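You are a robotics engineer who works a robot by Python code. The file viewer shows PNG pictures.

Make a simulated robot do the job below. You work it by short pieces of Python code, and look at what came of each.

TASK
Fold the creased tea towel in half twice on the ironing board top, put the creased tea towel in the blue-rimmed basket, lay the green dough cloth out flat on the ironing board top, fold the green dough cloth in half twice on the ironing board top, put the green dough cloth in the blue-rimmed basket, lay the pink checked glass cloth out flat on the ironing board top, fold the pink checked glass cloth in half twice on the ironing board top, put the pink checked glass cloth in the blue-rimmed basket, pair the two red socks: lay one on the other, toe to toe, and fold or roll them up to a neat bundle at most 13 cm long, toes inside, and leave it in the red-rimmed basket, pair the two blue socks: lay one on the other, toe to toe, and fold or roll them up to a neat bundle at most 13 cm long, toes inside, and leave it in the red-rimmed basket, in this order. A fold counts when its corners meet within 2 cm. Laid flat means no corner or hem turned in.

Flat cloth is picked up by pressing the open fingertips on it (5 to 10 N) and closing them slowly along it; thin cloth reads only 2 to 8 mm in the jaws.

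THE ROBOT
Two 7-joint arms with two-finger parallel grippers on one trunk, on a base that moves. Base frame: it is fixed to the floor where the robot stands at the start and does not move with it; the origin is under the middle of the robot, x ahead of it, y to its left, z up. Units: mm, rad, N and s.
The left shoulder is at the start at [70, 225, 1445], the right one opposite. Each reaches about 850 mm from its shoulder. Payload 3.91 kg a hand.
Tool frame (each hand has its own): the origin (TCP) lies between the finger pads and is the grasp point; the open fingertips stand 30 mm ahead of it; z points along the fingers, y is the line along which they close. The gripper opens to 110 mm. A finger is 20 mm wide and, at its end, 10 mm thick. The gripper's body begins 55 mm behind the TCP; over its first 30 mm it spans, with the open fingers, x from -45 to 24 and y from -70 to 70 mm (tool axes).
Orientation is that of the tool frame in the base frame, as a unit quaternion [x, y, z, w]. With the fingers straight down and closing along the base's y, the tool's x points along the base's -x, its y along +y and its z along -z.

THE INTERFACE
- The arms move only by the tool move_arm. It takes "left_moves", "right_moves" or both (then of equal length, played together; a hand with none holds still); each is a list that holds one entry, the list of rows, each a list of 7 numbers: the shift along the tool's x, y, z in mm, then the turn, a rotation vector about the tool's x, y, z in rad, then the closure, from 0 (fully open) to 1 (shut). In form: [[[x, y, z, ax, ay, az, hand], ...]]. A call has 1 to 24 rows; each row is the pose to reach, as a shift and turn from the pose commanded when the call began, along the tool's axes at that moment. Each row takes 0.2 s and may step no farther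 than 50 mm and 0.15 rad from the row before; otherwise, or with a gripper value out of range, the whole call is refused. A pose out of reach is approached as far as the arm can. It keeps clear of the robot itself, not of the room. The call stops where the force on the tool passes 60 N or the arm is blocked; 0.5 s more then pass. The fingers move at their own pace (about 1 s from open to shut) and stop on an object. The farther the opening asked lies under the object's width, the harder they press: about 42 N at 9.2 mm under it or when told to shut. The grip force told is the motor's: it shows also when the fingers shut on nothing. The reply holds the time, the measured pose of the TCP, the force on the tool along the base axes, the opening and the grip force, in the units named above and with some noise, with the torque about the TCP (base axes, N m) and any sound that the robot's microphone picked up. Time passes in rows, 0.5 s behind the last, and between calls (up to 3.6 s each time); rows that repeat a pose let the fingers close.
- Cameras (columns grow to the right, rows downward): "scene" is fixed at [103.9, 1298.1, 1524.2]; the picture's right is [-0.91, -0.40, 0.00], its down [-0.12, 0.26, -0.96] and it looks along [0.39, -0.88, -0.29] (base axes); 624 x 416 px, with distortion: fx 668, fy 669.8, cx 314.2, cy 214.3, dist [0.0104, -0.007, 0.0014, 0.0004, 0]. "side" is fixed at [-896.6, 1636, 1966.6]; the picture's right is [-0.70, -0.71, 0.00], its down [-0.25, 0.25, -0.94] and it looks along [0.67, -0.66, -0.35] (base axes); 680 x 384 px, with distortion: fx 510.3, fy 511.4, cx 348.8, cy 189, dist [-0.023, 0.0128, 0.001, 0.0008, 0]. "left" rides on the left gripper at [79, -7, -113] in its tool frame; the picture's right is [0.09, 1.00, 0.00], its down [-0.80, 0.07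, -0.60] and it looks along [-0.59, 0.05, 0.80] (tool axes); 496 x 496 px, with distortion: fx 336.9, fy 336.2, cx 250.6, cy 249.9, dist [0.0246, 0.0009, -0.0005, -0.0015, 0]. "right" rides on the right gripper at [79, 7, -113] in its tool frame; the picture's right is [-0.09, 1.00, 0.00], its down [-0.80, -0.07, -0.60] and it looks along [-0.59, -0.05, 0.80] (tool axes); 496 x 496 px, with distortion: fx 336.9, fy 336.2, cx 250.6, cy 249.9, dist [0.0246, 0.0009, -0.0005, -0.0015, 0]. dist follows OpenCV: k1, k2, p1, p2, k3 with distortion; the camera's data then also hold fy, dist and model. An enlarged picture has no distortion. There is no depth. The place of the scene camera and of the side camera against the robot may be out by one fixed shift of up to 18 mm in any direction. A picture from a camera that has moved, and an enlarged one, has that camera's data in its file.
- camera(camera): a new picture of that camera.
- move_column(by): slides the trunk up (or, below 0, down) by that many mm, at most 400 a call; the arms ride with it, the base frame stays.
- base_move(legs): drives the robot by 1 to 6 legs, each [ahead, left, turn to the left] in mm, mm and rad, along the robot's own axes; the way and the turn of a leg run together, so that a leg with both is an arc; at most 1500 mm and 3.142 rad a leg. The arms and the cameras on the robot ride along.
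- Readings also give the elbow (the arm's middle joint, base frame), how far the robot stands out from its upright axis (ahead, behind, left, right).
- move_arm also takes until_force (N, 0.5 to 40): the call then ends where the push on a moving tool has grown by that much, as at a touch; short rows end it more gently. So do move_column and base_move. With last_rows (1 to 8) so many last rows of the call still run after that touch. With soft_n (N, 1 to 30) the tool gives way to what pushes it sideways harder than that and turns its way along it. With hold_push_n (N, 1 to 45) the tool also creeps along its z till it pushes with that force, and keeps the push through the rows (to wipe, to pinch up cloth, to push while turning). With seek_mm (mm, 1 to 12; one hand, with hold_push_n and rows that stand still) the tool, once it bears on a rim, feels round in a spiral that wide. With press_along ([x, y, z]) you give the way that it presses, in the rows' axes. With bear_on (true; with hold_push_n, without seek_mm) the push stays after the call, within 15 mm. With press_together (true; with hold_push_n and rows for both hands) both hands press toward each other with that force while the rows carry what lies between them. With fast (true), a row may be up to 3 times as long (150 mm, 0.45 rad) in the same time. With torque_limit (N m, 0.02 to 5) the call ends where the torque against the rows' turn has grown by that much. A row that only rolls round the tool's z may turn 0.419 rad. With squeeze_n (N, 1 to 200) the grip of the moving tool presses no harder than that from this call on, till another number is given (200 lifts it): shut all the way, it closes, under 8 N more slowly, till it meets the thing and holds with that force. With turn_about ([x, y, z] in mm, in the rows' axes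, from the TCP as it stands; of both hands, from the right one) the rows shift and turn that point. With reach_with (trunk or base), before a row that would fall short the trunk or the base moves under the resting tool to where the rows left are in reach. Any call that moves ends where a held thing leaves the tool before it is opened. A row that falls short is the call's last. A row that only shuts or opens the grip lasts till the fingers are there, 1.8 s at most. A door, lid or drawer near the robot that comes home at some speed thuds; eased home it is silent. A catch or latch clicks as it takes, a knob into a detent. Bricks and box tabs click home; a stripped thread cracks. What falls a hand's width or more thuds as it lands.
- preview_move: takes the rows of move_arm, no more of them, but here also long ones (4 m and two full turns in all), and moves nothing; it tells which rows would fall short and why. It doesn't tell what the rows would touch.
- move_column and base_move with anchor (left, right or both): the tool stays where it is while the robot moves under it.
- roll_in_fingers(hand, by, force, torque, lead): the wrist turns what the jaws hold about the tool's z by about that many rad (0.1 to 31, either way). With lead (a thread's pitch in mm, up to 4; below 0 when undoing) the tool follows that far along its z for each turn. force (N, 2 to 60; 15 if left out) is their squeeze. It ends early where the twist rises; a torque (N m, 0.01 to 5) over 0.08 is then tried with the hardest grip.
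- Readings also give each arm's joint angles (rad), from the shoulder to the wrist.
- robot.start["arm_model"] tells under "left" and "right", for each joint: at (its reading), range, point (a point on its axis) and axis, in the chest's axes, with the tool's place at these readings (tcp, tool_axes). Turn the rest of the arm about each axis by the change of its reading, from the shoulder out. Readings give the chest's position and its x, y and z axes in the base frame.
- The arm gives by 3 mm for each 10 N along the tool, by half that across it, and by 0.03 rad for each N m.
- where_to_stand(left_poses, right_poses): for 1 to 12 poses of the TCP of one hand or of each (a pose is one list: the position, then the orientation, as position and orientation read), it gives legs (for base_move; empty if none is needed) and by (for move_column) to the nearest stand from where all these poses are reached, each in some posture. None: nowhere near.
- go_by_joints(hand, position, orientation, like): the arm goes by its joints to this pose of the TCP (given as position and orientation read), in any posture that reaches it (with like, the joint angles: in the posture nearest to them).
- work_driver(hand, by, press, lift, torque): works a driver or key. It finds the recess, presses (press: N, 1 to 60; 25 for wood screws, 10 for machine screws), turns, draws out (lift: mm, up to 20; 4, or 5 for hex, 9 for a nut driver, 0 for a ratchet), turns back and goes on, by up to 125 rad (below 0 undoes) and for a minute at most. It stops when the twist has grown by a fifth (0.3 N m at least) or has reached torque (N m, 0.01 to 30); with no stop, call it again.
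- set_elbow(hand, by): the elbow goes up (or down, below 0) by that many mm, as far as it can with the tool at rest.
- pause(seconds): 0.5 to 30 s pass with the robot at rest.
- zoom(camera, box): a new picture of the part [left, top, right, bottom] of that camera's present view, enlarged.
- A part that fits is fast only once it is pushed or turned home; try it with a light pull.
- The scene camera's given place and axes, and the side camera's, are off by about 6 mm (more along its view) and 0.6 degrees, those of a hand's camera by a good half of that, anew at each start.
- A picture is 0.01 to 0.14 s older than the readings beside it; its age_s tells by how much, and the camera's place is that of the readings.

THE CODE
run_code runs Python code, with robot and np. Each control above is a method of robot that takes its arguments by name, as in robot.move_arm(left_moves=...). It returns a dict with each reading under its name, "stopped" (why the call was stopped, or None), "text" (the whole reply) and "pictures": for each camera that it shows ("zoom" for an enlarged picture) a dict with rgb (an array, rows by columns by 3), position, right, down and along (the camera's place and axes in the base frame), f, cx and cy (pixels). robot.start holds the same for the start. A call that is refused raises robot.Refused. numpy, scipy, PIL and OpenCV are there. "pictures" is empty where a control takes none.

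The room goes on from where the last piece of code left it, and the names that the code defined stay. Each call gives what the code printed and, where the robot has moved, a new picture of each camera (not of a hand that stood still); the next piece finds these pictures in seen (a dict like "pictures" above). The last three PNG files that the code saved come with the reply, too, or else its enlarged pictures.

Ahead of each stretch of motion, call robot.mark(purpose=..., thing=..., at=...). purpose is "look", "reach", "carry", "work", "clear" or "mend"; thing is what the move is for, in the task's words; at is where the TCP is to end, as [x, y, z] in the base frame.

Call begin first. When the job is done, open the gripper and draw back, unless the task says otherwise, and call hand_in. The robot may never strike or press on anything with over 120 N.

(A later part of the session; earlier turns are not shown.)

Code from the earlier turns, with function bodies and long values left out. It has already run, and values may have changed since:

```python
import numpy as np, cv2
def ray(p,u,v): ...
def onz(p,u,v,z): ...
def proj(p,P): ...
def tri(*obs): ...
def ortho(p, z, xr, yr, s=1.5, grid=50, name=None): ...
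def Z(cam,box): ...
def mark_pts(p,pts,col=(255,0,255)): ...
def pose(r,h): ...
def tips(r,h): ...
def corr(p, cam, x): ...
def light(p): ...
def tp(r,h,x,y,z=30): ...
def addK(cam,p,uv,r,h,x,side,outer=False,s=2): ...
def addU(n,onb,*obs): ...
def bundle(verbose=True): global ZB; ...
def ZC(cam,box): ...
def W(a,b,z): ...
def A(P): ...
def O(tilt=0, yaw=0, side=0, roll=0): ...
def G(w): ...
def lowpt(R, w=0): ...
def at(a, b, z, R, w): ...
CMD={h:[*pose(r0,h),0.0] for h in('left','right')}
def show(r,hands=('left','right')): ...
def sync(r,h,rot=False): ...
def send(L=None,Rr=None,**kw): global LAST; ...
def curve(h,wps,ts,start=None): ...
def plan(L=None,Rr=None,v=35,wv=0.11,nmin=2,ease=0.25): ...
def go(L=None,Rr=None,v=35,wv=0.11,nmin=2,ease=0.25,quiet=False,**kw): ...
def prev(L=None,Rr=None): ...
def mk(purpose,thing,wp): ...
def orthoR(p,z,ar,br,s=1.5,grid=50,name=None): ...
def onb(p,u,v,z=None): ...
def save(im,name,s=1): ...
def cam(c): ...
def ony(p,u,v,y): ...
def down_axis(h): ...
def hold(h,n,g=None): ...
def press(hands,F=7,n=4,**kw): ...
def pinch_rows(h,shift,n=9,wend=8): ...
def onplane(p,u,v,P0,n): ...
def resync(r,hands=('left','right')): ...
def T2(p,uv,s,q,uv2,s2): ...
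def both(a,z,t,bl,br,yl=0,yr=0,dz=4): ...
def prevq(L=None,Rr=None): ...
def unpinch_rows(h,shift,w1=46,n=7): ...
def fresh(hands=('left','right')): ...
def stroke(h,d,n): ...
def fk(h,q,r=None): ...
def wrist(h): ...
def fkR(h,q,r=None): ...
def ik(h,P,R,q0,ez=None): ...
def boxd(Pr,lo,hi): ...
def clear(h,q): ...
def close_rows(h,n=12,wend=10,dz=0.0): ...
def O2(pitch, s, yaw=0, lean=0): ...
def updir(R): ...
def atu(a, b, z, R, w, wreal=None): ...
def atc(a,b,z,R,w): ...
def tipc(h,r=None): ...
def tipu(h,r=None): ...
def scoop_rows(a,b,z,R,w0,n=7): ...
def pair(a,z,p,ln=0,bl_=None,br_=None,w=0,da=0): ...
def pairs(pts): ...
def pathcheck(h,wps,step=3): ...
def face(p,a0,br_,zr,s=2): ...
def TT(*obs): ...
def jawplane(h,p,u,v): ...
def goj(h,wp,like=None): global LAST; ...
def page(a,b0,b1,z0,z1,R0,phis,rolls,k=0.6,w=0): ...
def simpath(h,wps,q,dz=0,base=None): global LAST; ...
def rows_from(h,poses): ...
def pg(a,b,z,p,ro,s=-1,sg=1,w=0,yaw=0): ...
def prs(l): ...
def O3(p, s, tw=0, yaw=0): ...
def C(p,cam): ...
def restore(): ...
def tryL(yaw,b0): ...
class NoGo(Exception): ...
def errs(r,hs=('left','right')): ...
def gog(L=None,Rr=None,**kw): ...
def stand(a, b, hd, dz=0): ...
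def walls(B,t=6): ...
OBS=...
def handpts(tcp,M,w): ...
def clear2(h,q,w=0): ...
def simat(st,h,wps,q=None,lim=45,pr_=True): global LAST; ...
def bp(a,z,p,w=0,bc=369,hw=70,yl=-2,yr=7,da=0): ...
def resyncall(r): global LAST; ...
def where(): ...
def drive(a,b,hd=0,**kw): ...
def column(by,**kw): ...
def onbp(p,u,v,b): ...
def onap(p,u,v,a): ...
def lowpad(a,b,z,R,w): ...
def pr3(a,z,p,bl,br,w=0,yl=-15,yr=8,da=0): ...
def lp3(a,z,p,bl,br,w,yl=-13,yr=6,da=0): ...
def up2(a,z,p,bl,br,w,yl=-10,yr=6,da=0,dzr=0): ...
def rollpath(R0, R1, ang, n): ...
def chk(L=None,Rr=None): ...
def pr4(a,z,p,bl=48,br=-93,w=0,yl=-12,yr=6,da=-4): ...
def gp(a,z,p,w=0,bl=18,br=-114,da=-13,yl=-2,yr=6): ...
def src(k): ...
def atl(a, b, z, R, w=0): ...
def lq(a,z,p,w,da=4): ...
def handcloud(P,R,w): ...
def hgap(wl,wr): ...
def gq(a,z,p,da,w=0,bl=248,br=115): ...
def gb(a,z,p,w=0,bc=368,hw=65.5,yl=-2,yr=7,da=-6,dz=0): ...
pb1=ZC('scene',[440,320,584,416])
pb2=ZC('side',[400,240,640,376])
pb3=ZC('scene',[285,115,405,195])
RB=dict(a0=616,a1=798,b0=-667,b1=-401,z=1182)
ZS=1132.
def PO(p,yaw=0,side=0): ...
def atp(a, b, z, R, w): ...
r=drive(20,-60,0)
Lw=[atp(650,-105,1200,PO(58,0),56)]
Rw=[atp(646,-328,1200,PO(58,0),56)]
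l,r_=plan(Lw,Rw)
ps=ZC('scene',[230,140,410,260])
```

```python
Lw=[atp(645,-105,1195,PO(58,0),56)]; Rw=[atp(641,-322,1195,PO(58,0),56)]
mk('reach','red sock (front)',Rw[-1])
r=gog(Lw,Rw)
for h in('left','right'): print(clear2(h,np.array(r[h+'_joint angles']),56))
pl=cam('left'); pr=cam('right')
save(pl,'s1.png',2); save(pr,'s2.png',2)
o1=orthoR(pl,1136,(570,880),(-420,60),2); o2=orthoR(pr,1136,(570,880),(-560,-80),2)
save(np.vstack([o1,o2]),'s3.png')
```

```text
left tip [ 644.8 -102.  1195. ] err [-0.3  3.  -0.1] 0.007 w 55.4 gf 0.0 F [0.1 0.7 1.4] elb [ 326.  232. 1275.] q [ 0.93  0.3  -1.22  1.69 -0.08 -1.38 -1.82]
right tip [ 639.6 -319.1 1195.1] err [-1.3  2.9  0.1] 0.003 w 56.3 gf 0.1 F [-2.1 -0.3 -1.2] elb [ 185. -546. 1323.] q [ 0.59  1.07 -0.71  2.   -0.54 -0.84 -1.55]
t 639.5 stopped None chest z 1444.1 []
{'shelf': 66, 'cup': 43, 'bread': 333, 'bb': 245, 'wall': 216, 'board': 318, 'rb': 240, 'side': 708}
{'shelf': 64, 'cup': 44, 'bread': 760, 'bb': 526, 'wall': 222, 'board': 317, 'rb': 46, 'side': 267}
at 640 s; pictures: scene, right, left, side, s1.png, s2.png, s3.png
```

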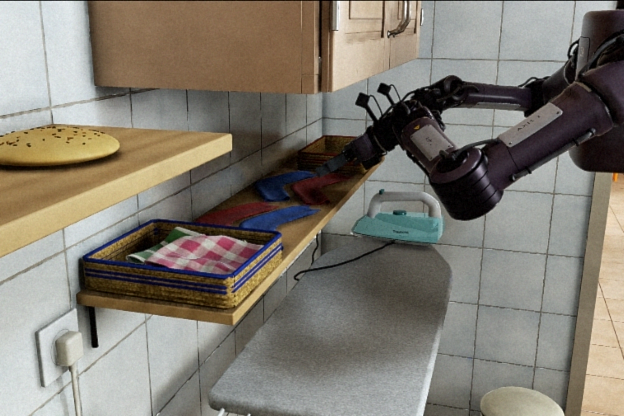

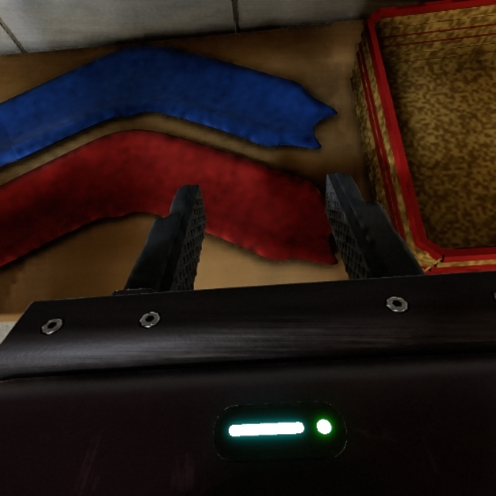

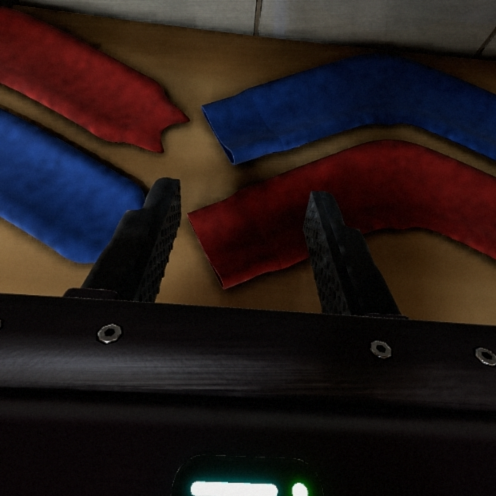

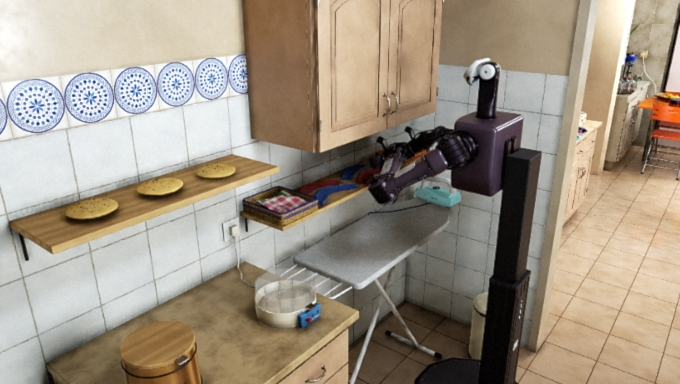

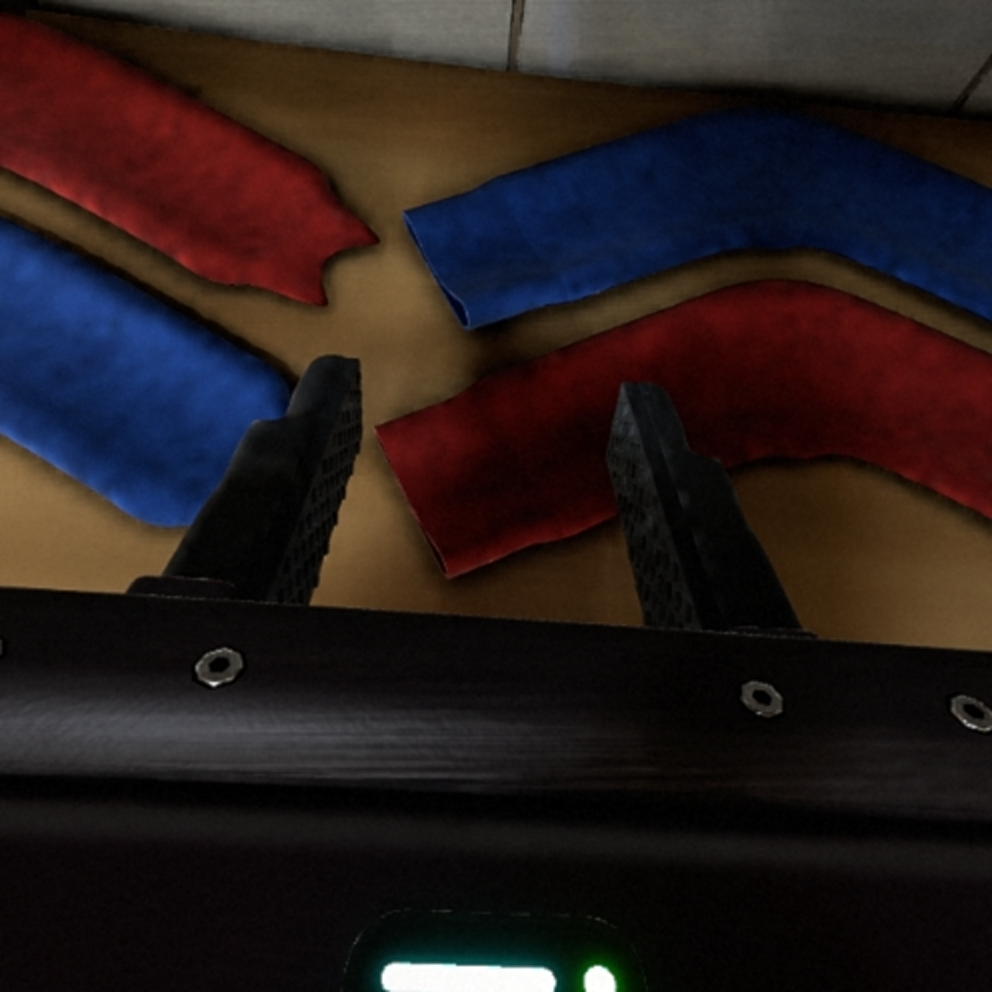

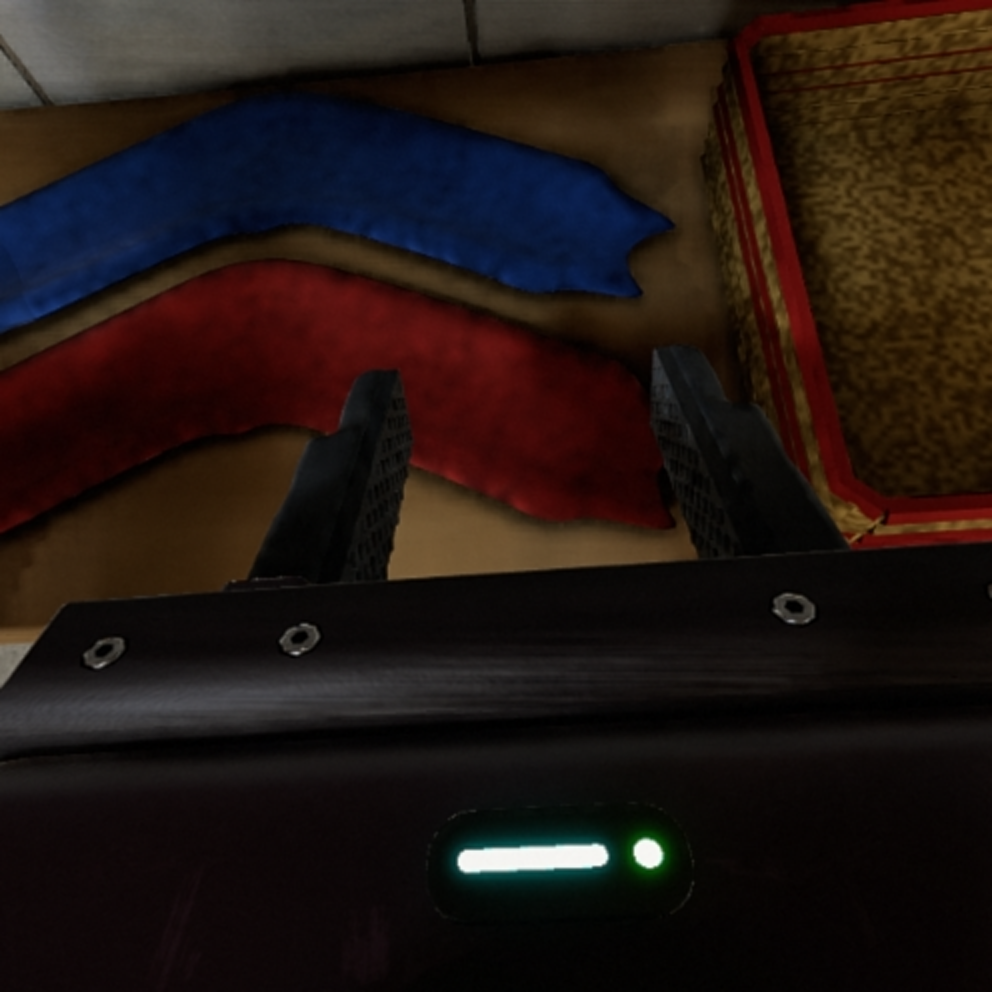

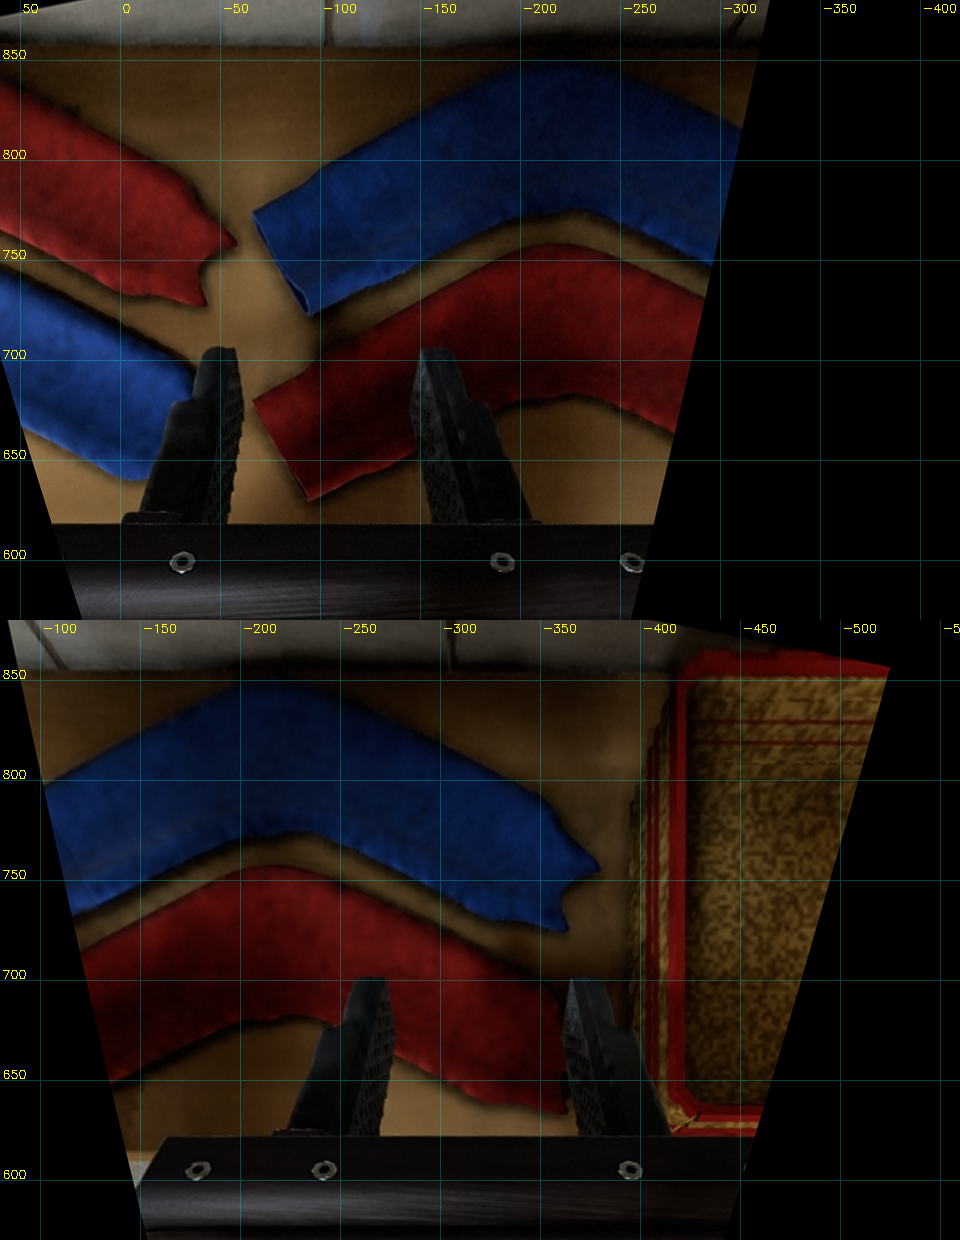

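```python
OBS['wall']=[((855,-900,0),(900,1400,2500))]
RB['b1']=-397; OBS['rb']=walls(RB)
fresh()
Lw=[atp(668,-106,1160,PO(47,0),44),atp(671,-106,1141,PO(45,0),44)]; Rw=[atp(665,-330,1160,PO(47,0),44),atp(668,-330,1141,PO(45,0),44)]
simat(None,'left',Lw); simat(None,'right',Rw)
mk('reach','red sock (front)',Rw[-1])
r=gog(Lw,Rw,v=25)
r=press(['left','right'],F=7,n=7)
pl=cam('left'); pr=cam('right')
save(np.hstack([pl['rgb'],pr['rgb']]),'s1.png',1.5)
ps=ZC('scene',[260,155,380,235]); save(ps,'s2.png',2)
```

```text
l 0.0 [0.8, 0.13, -0.93, 1.47, -0.26, -1.34, -1.95] el [311.0, 181.0, 1244.0] wr [514.0, -106.0, 1317.0] {'shelf': 28}
   l 0.0 [0.79, 0.11, -0.92, 1.41, -0.27, -1.32, -1.96] el [309.0, 175.0, 1241.0] wr [523.0, -106.0, 1304.0] {'shelf': 9}
   r 0.0 [0.72, 0.9, -0.69, 1.74, -0.86, -0.79, -1.49] el [228.0, -518.0, 1305.0] wr [511.0, -330.0, 1317.0] {'shelf': 28, 'cup': 29, 'rb': 30}
   r 0.0 [0.72, 0.87, -0.71, 1.69, -0.85, -0.78, -1.51] el [233.0, -512.0, 1301.0] wr [519.0, -330.0, 1304.0] {'shelf': 9, 'cup': 35, 'rb': 21}
left tip [ 670.6 -106.  1140.5] err [-0.4  0.1 -0.5] 0.002 w 43.6 gf 0.1 F [-0.9  0.5  2.4] elb [ 307.  180. 1240.] q [ 0.78  0.12 -0.92  1.44 -0.28 -1.33 -1.94]
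right tip [ 667.5 -329.7 1141.6] err [-0.5  0.2  0.6] 0.003 w 44.2 gf 0.1 F [-1.6 -0.7 -1.2] elb [ 227. -513. 1302.] q [ 0.71  0.88 -0.7   1.71 -0.86 -0.78 -1.5 ]
t 640.6 stopped None chest z 1444.1 []
left tip [ 670.3 -105.9 1132.2] err [0. 0. 0.] 0.003 w 43.6 gf 0.1 F [-0.2  0.8  3.5] elb [ 307.  181. 1241.] q [ 0.79  0.12 -0.95  1.42 -0.26 -1.31 -1.93]
right tip [ 668.4 -329.7 1131.5] err [0. 0. 0.] 0.015 w 44.2 gf 0.1 F [-2.8 -1.1  7.5] elb [ 225. -513. 1300.] q [ 0.69  0.88 -0.72  1.7  -0.78 -0.77 -1.54]
t 642.3 stopped None chest z 1444.3 []
at 643 s; pictures: scene, right, left, side, s1.png, s2.png
```

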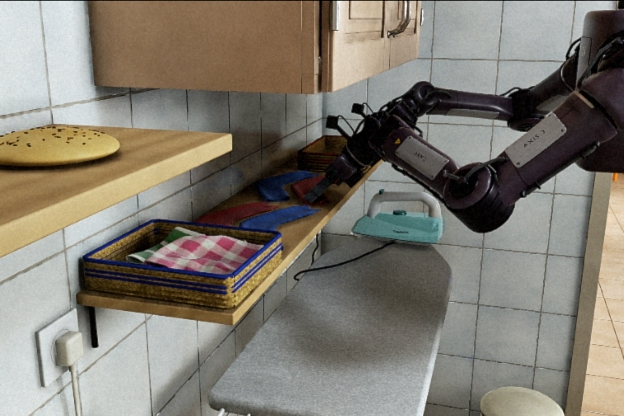

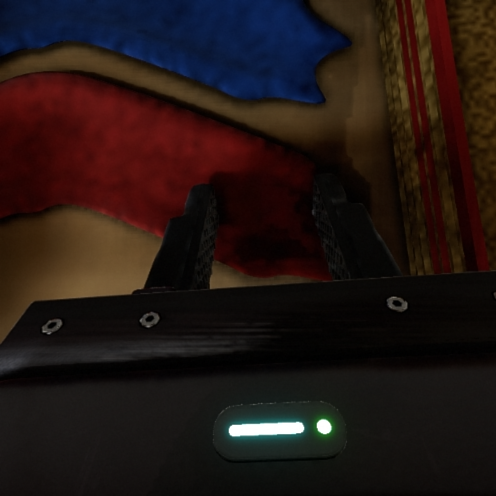

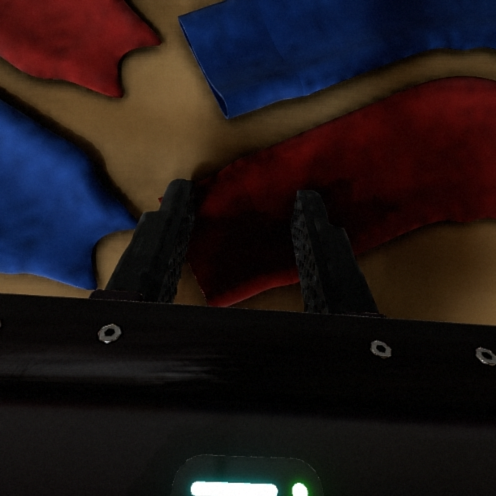

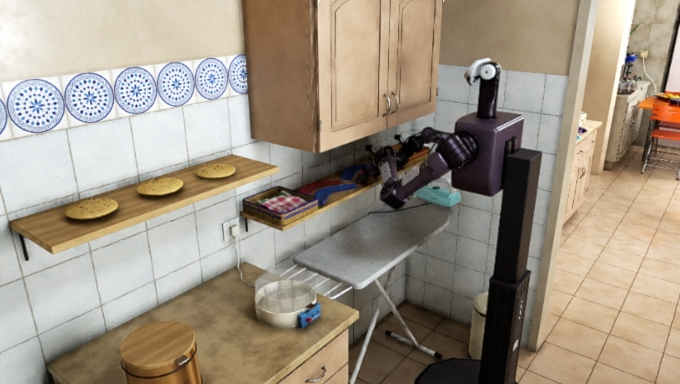

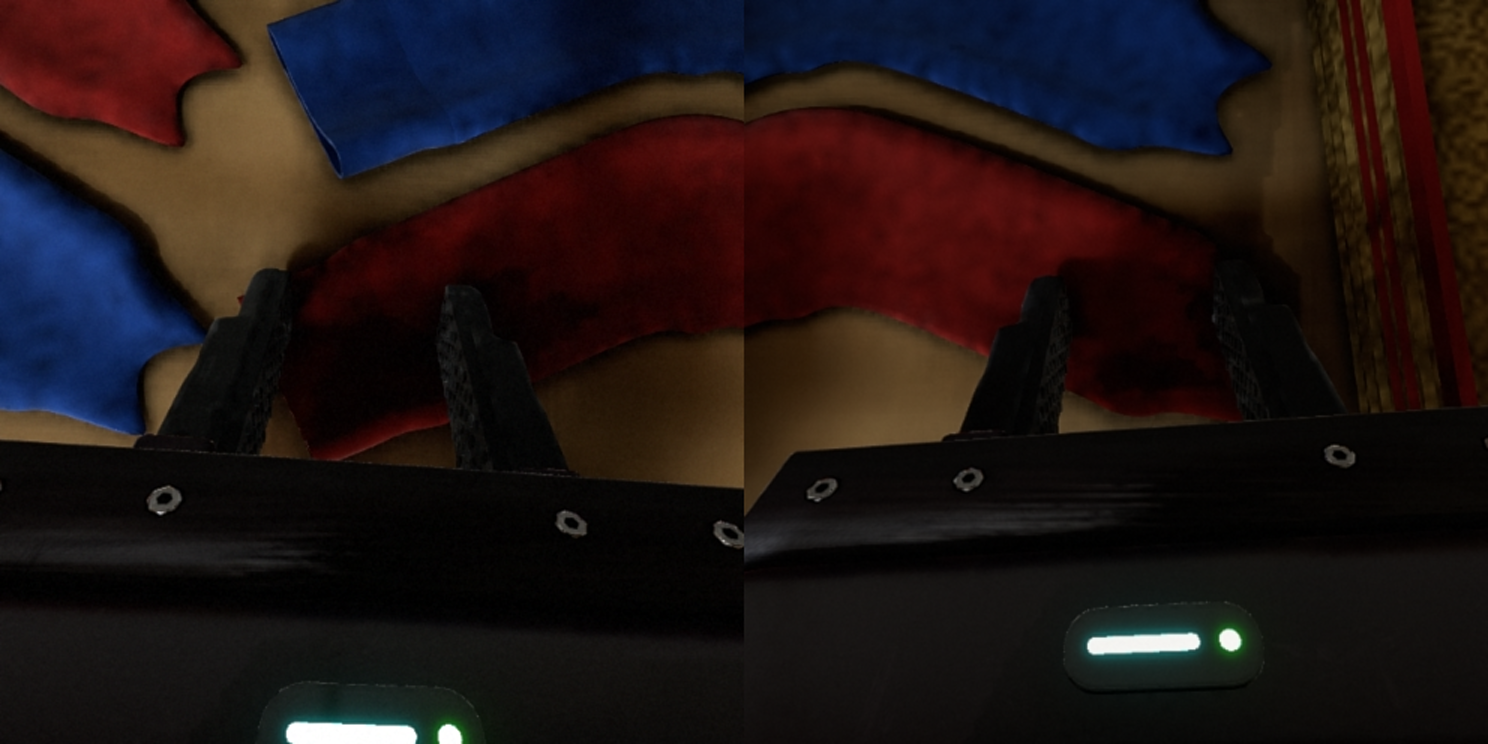

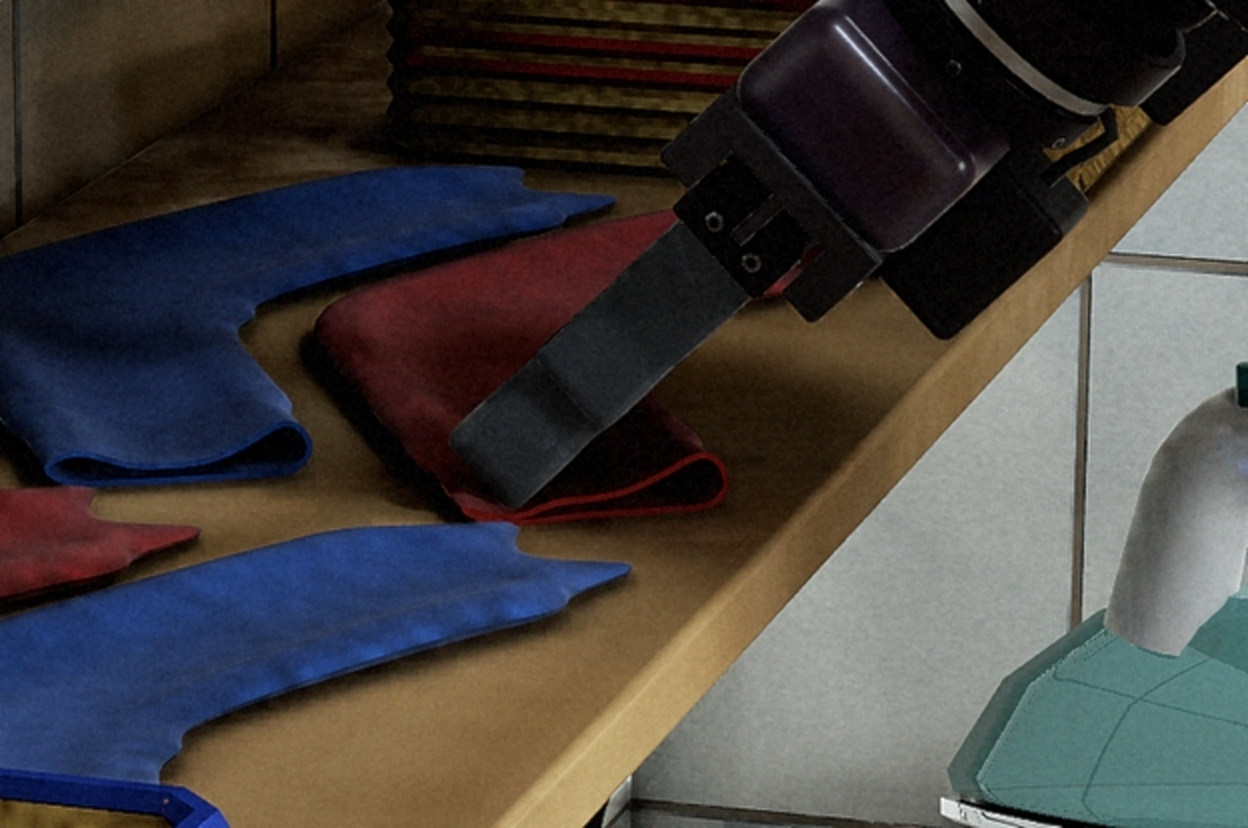

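```python
def sh(h,da=0,db=0,dz=0,w=None,R=None): return (CMD[h][0]+W(da,db,dz),CMD[h][1] if R is None else R,CMD[h][2] if w is None else G(w))
Lw=[sh('left',0,0,-1.0),sh('left',-20,0,-1.0)]; Rw=[sh('right',0,0,0),sh('right',-20,0,0)]
mk('carry','red sock (front)',Rw[-1])
r=gog(Lw,Rw,v=6)
pl=cam('left'); pr=cam('right')
o1=orthoR(pl,1134,(590,800),(-260,-20),2.5); o2=orthoR(pr,1134,(590,800),(-420,-180),2.5)
save(np.hstack([o1,o2]),'s1.png')
ps=ZC('scene',[260,155,380,235]); save(ps,'s2.png',2)
```

```text
left tip [ 651.  -106.3 1132.1] err [ 0.6 -0.4  0.9] 0.006 w 43.6 gf 0.1 F [1.4 0.6 4.1] elb [ 301.  190. 1235.] q [ 0.76  0.15 -0.97  1.5  -0.26 -1.34 -1.91]
right tip [ 649.5 -328.9 1131.5] err [1.1 0.7 0. ] 0.015 w 44.2 gf 0.1 F [1.2 0.3 7.7] elb [ 212. -522. 1303.] q [ 0.65  0.93 -0.71  1.78 -0.79 -0.78 -1.5 ]
t 644.0 stopped None chest z 1444.2 []
at 644 s; pictures: scene, right, left, side, s1.png, s2.png
```

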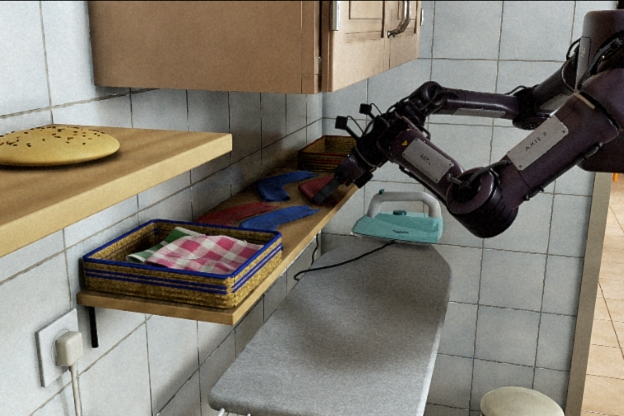

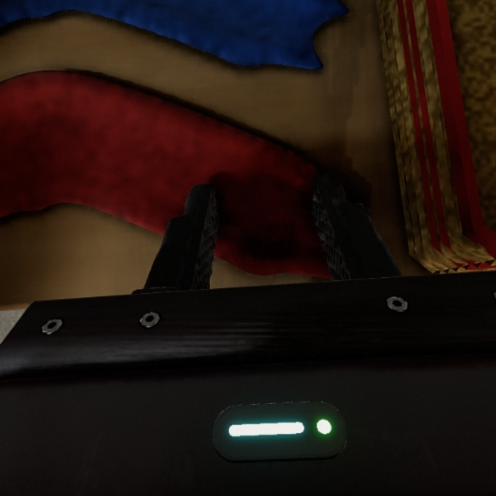

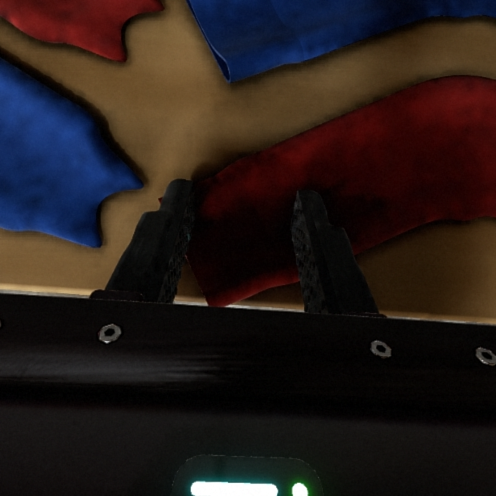

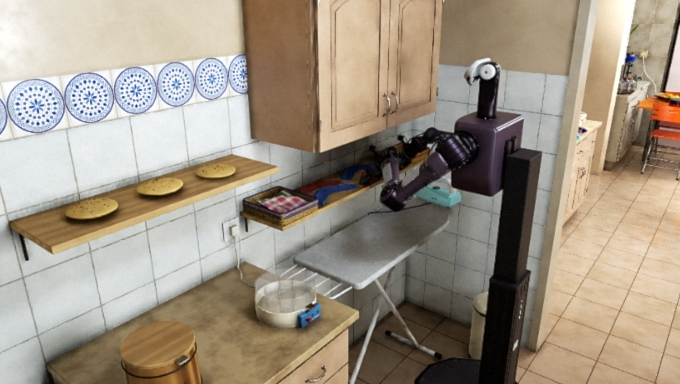

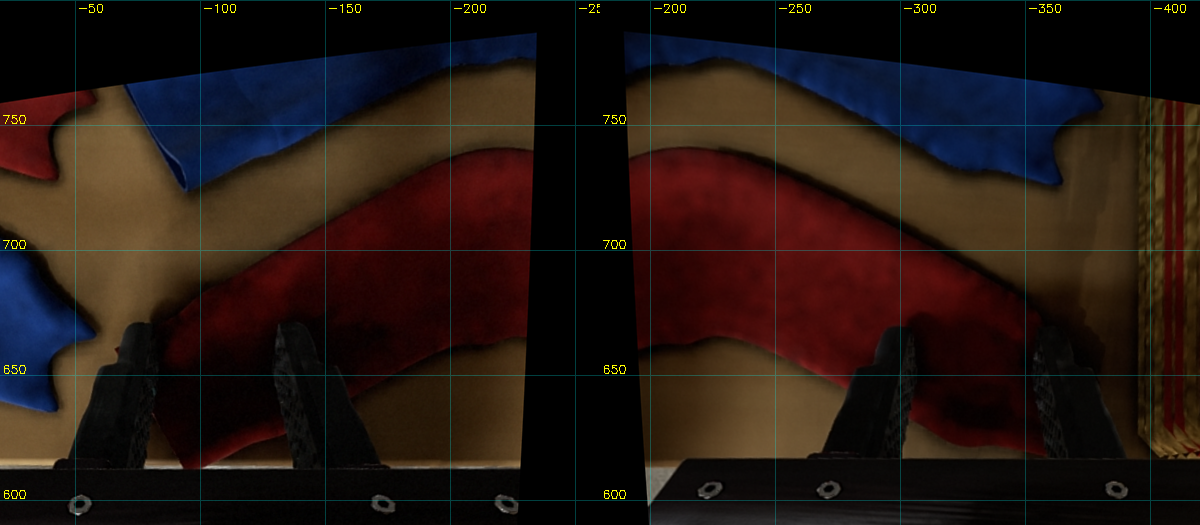

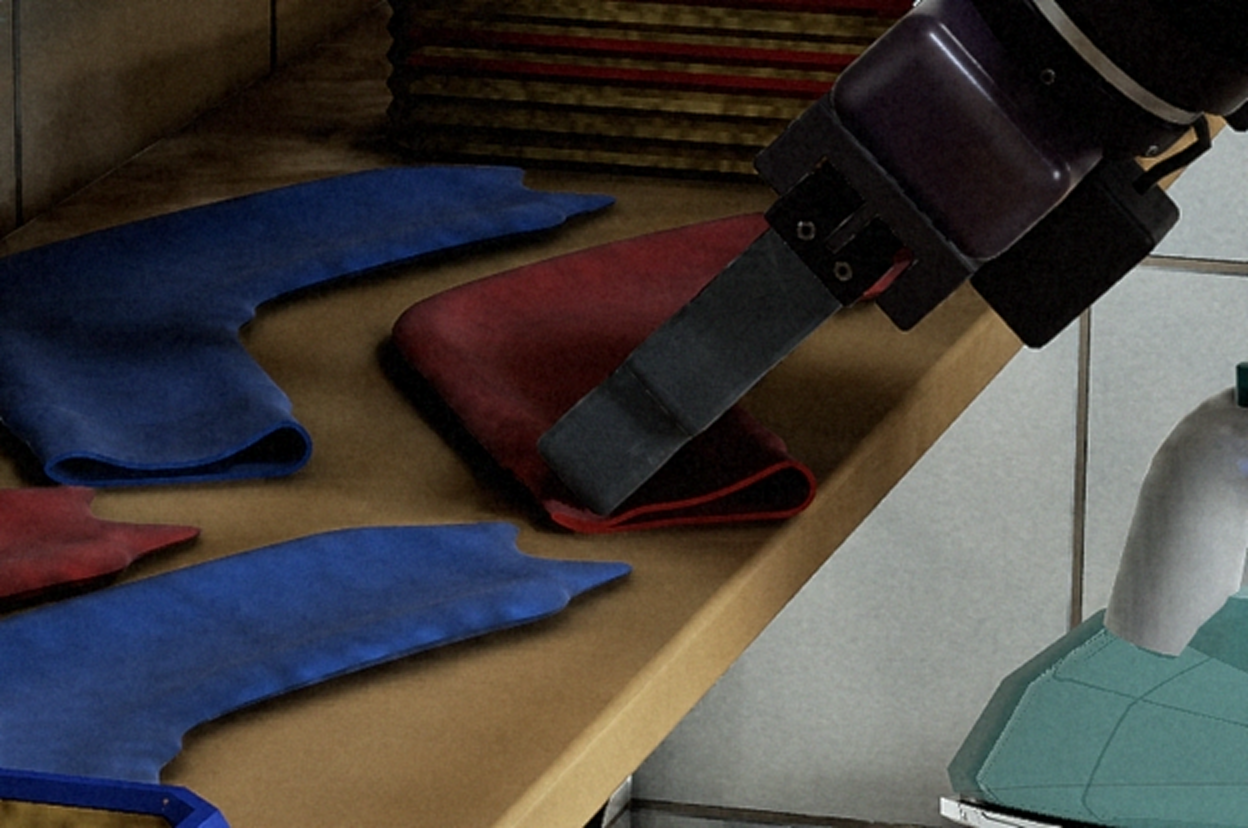

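```python
Lw=[atp(649,-104,1152,PO(48,0),44),atp(670,-10,1192,PO(57,3),44),atp(748,205,1195,PO(57,8),42)]
Rw=[atp(647,-327,1152,PO(48,0),44),atp(665,-233,1192,PO(57,0),44),atp(742,-15,1195,PO(57,0),42)]
print(prevq(Lw,Rw))
simat(None,'left',Lw+[atp(768,210,1133,PO(40,10),42)]); simat(None,'right',Rw+[atp(761,-15,1133,PO(45,0),42)])
```

```text
ok
   l 0.0 [0.79, 0.18, -1.0, 1.54, -0.24, -1.35, -1.9] el [306.0, 196.0, 1241.0] wr [492.0, -104.0, 1307.0] {'shelf': 20}
   l 0.0 [0.8, 0.46, -1.0, 1.74, -0.18, -1.29, -1.88] el [294.0, 276.0, 1260.0] wr [491.0, -19.0, 1320.0] {}
   l 0.0 [0.75, 0.71, -0.66, 1.54, -0.47, -0.91, -1.83] el [260.0, 345.0, 1283.0] wr [571.0, 180.0, 1323.0] {'cup': 34, 'bb': 30}
   l 0.0 [0.88, 0.48, -0.55, 1.12, -0.75, -0.96, -1.85] el [308.0, 287.0, 1286.0] wr [636.0, 187.0, 1308.0] {'shelf': 1, 'cup': 36, 'bb': 6}
   r 0.0 [0.66, 0.94, -0.7, 1.82, -0.79, -0.8, -1.49] el [212.0, -526.0, 1306.0] wr [490.0, -327.0, 1307.0] {'shelf': 20, 'rb': 33}
   r 0.0 [0.77, 0.79, -0.88, 1.86, -0.55, -1.02, -1.58] el [250.0, -493.0, 1293.0] wr [486.0, -233.0, 1320.0] {}
   r 0.0 [1.1, 0.11, -1.19, 1.21, -0.33, -1.12, -1.66] el [357.0, -307.0, 1315.0] wr [563.0, -15.0, 1323.0] {'cup': 34}
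   r 0.0 [1.09, -0.05, -1.04, 0.85, -0.45, -1.0, -1.74] el [356.0, -259.0, 1316.0] wr [612.0, -15.0, 1296.0] {'shelf': 1}
at 644 s; pictures: scene, side
```

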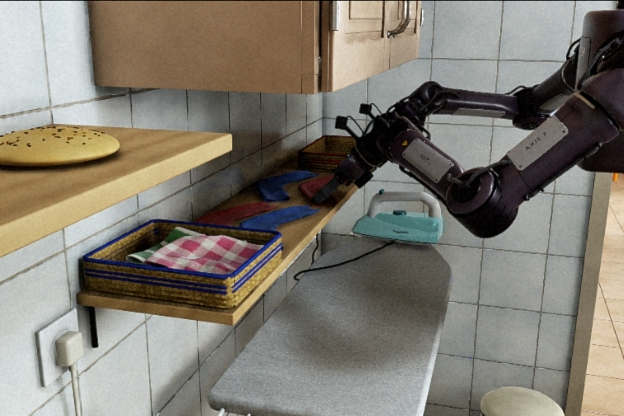

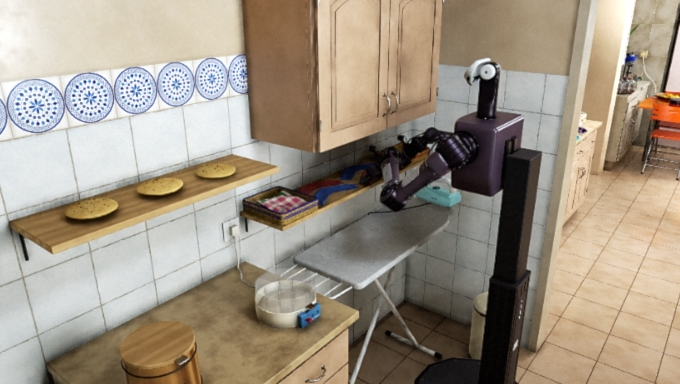

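```python
Lw[-1]=atp(748,205,1195,PO(57,8),44); Rw[-1]=atp(742,-15,1195,PO(57,0),44)
mk('reach','red sock (back)',Rw[-1])
r=gog(Lw,Rw)
for h in('left','right'): print(clear2(h,np.array(r[h+'_joint angles']),44))
pl=cam('left'); pr=cam('right')
o1=orthoR(pl,1136,(660,880),(20,340),3); o2=orthoR(pr,1136,(660,880),(-140,180),3)
save(np.vstack([o1,o2]),'s1.png'); save(pl,'s2.png',2)
ps=ZC('scene',[260,155,380,235]); save(ps,'s3.png',2)
```

```text
left tip [ 749.   206.6 1192.9] err [ 1.   1.6 -2.1] 0.004 w 43.6 gf 0.1 F [-0.5  1.4  2.9] elb [ 254.  340. 1269.] q [ 0.69  0.68 -0.58  1.57 -0.44 -0.94 -1.91]
right tip [ 742.3  -13.6 1189.4] err [ 0.3  1.4 -5.6] 0.003 w 44.2 gf 0.0 F [-1.6  0.1  0. ] elb [ 355. -310. 1312.] q [ 1.09  0.13 -1.19  1.24 -0.3  -1.13 -1.67]
t 647.5 stopped None chest z 1444.5 []
{'shelf': 64, 'cup': 39, 'bread': 233, 'bb': 30, 'wall': 94, 'board': 316, 'rb': 520, 'side': 1001}
{'shelf': 59, 'cup': 40, 'bread': 456, 'bb': 216, 'wall': 106, 'board': 312, 'rb': 238, 'side': 506}
at 648 s; pictures: scene, right, left, side, s1.png, s2.png, s3.png
```

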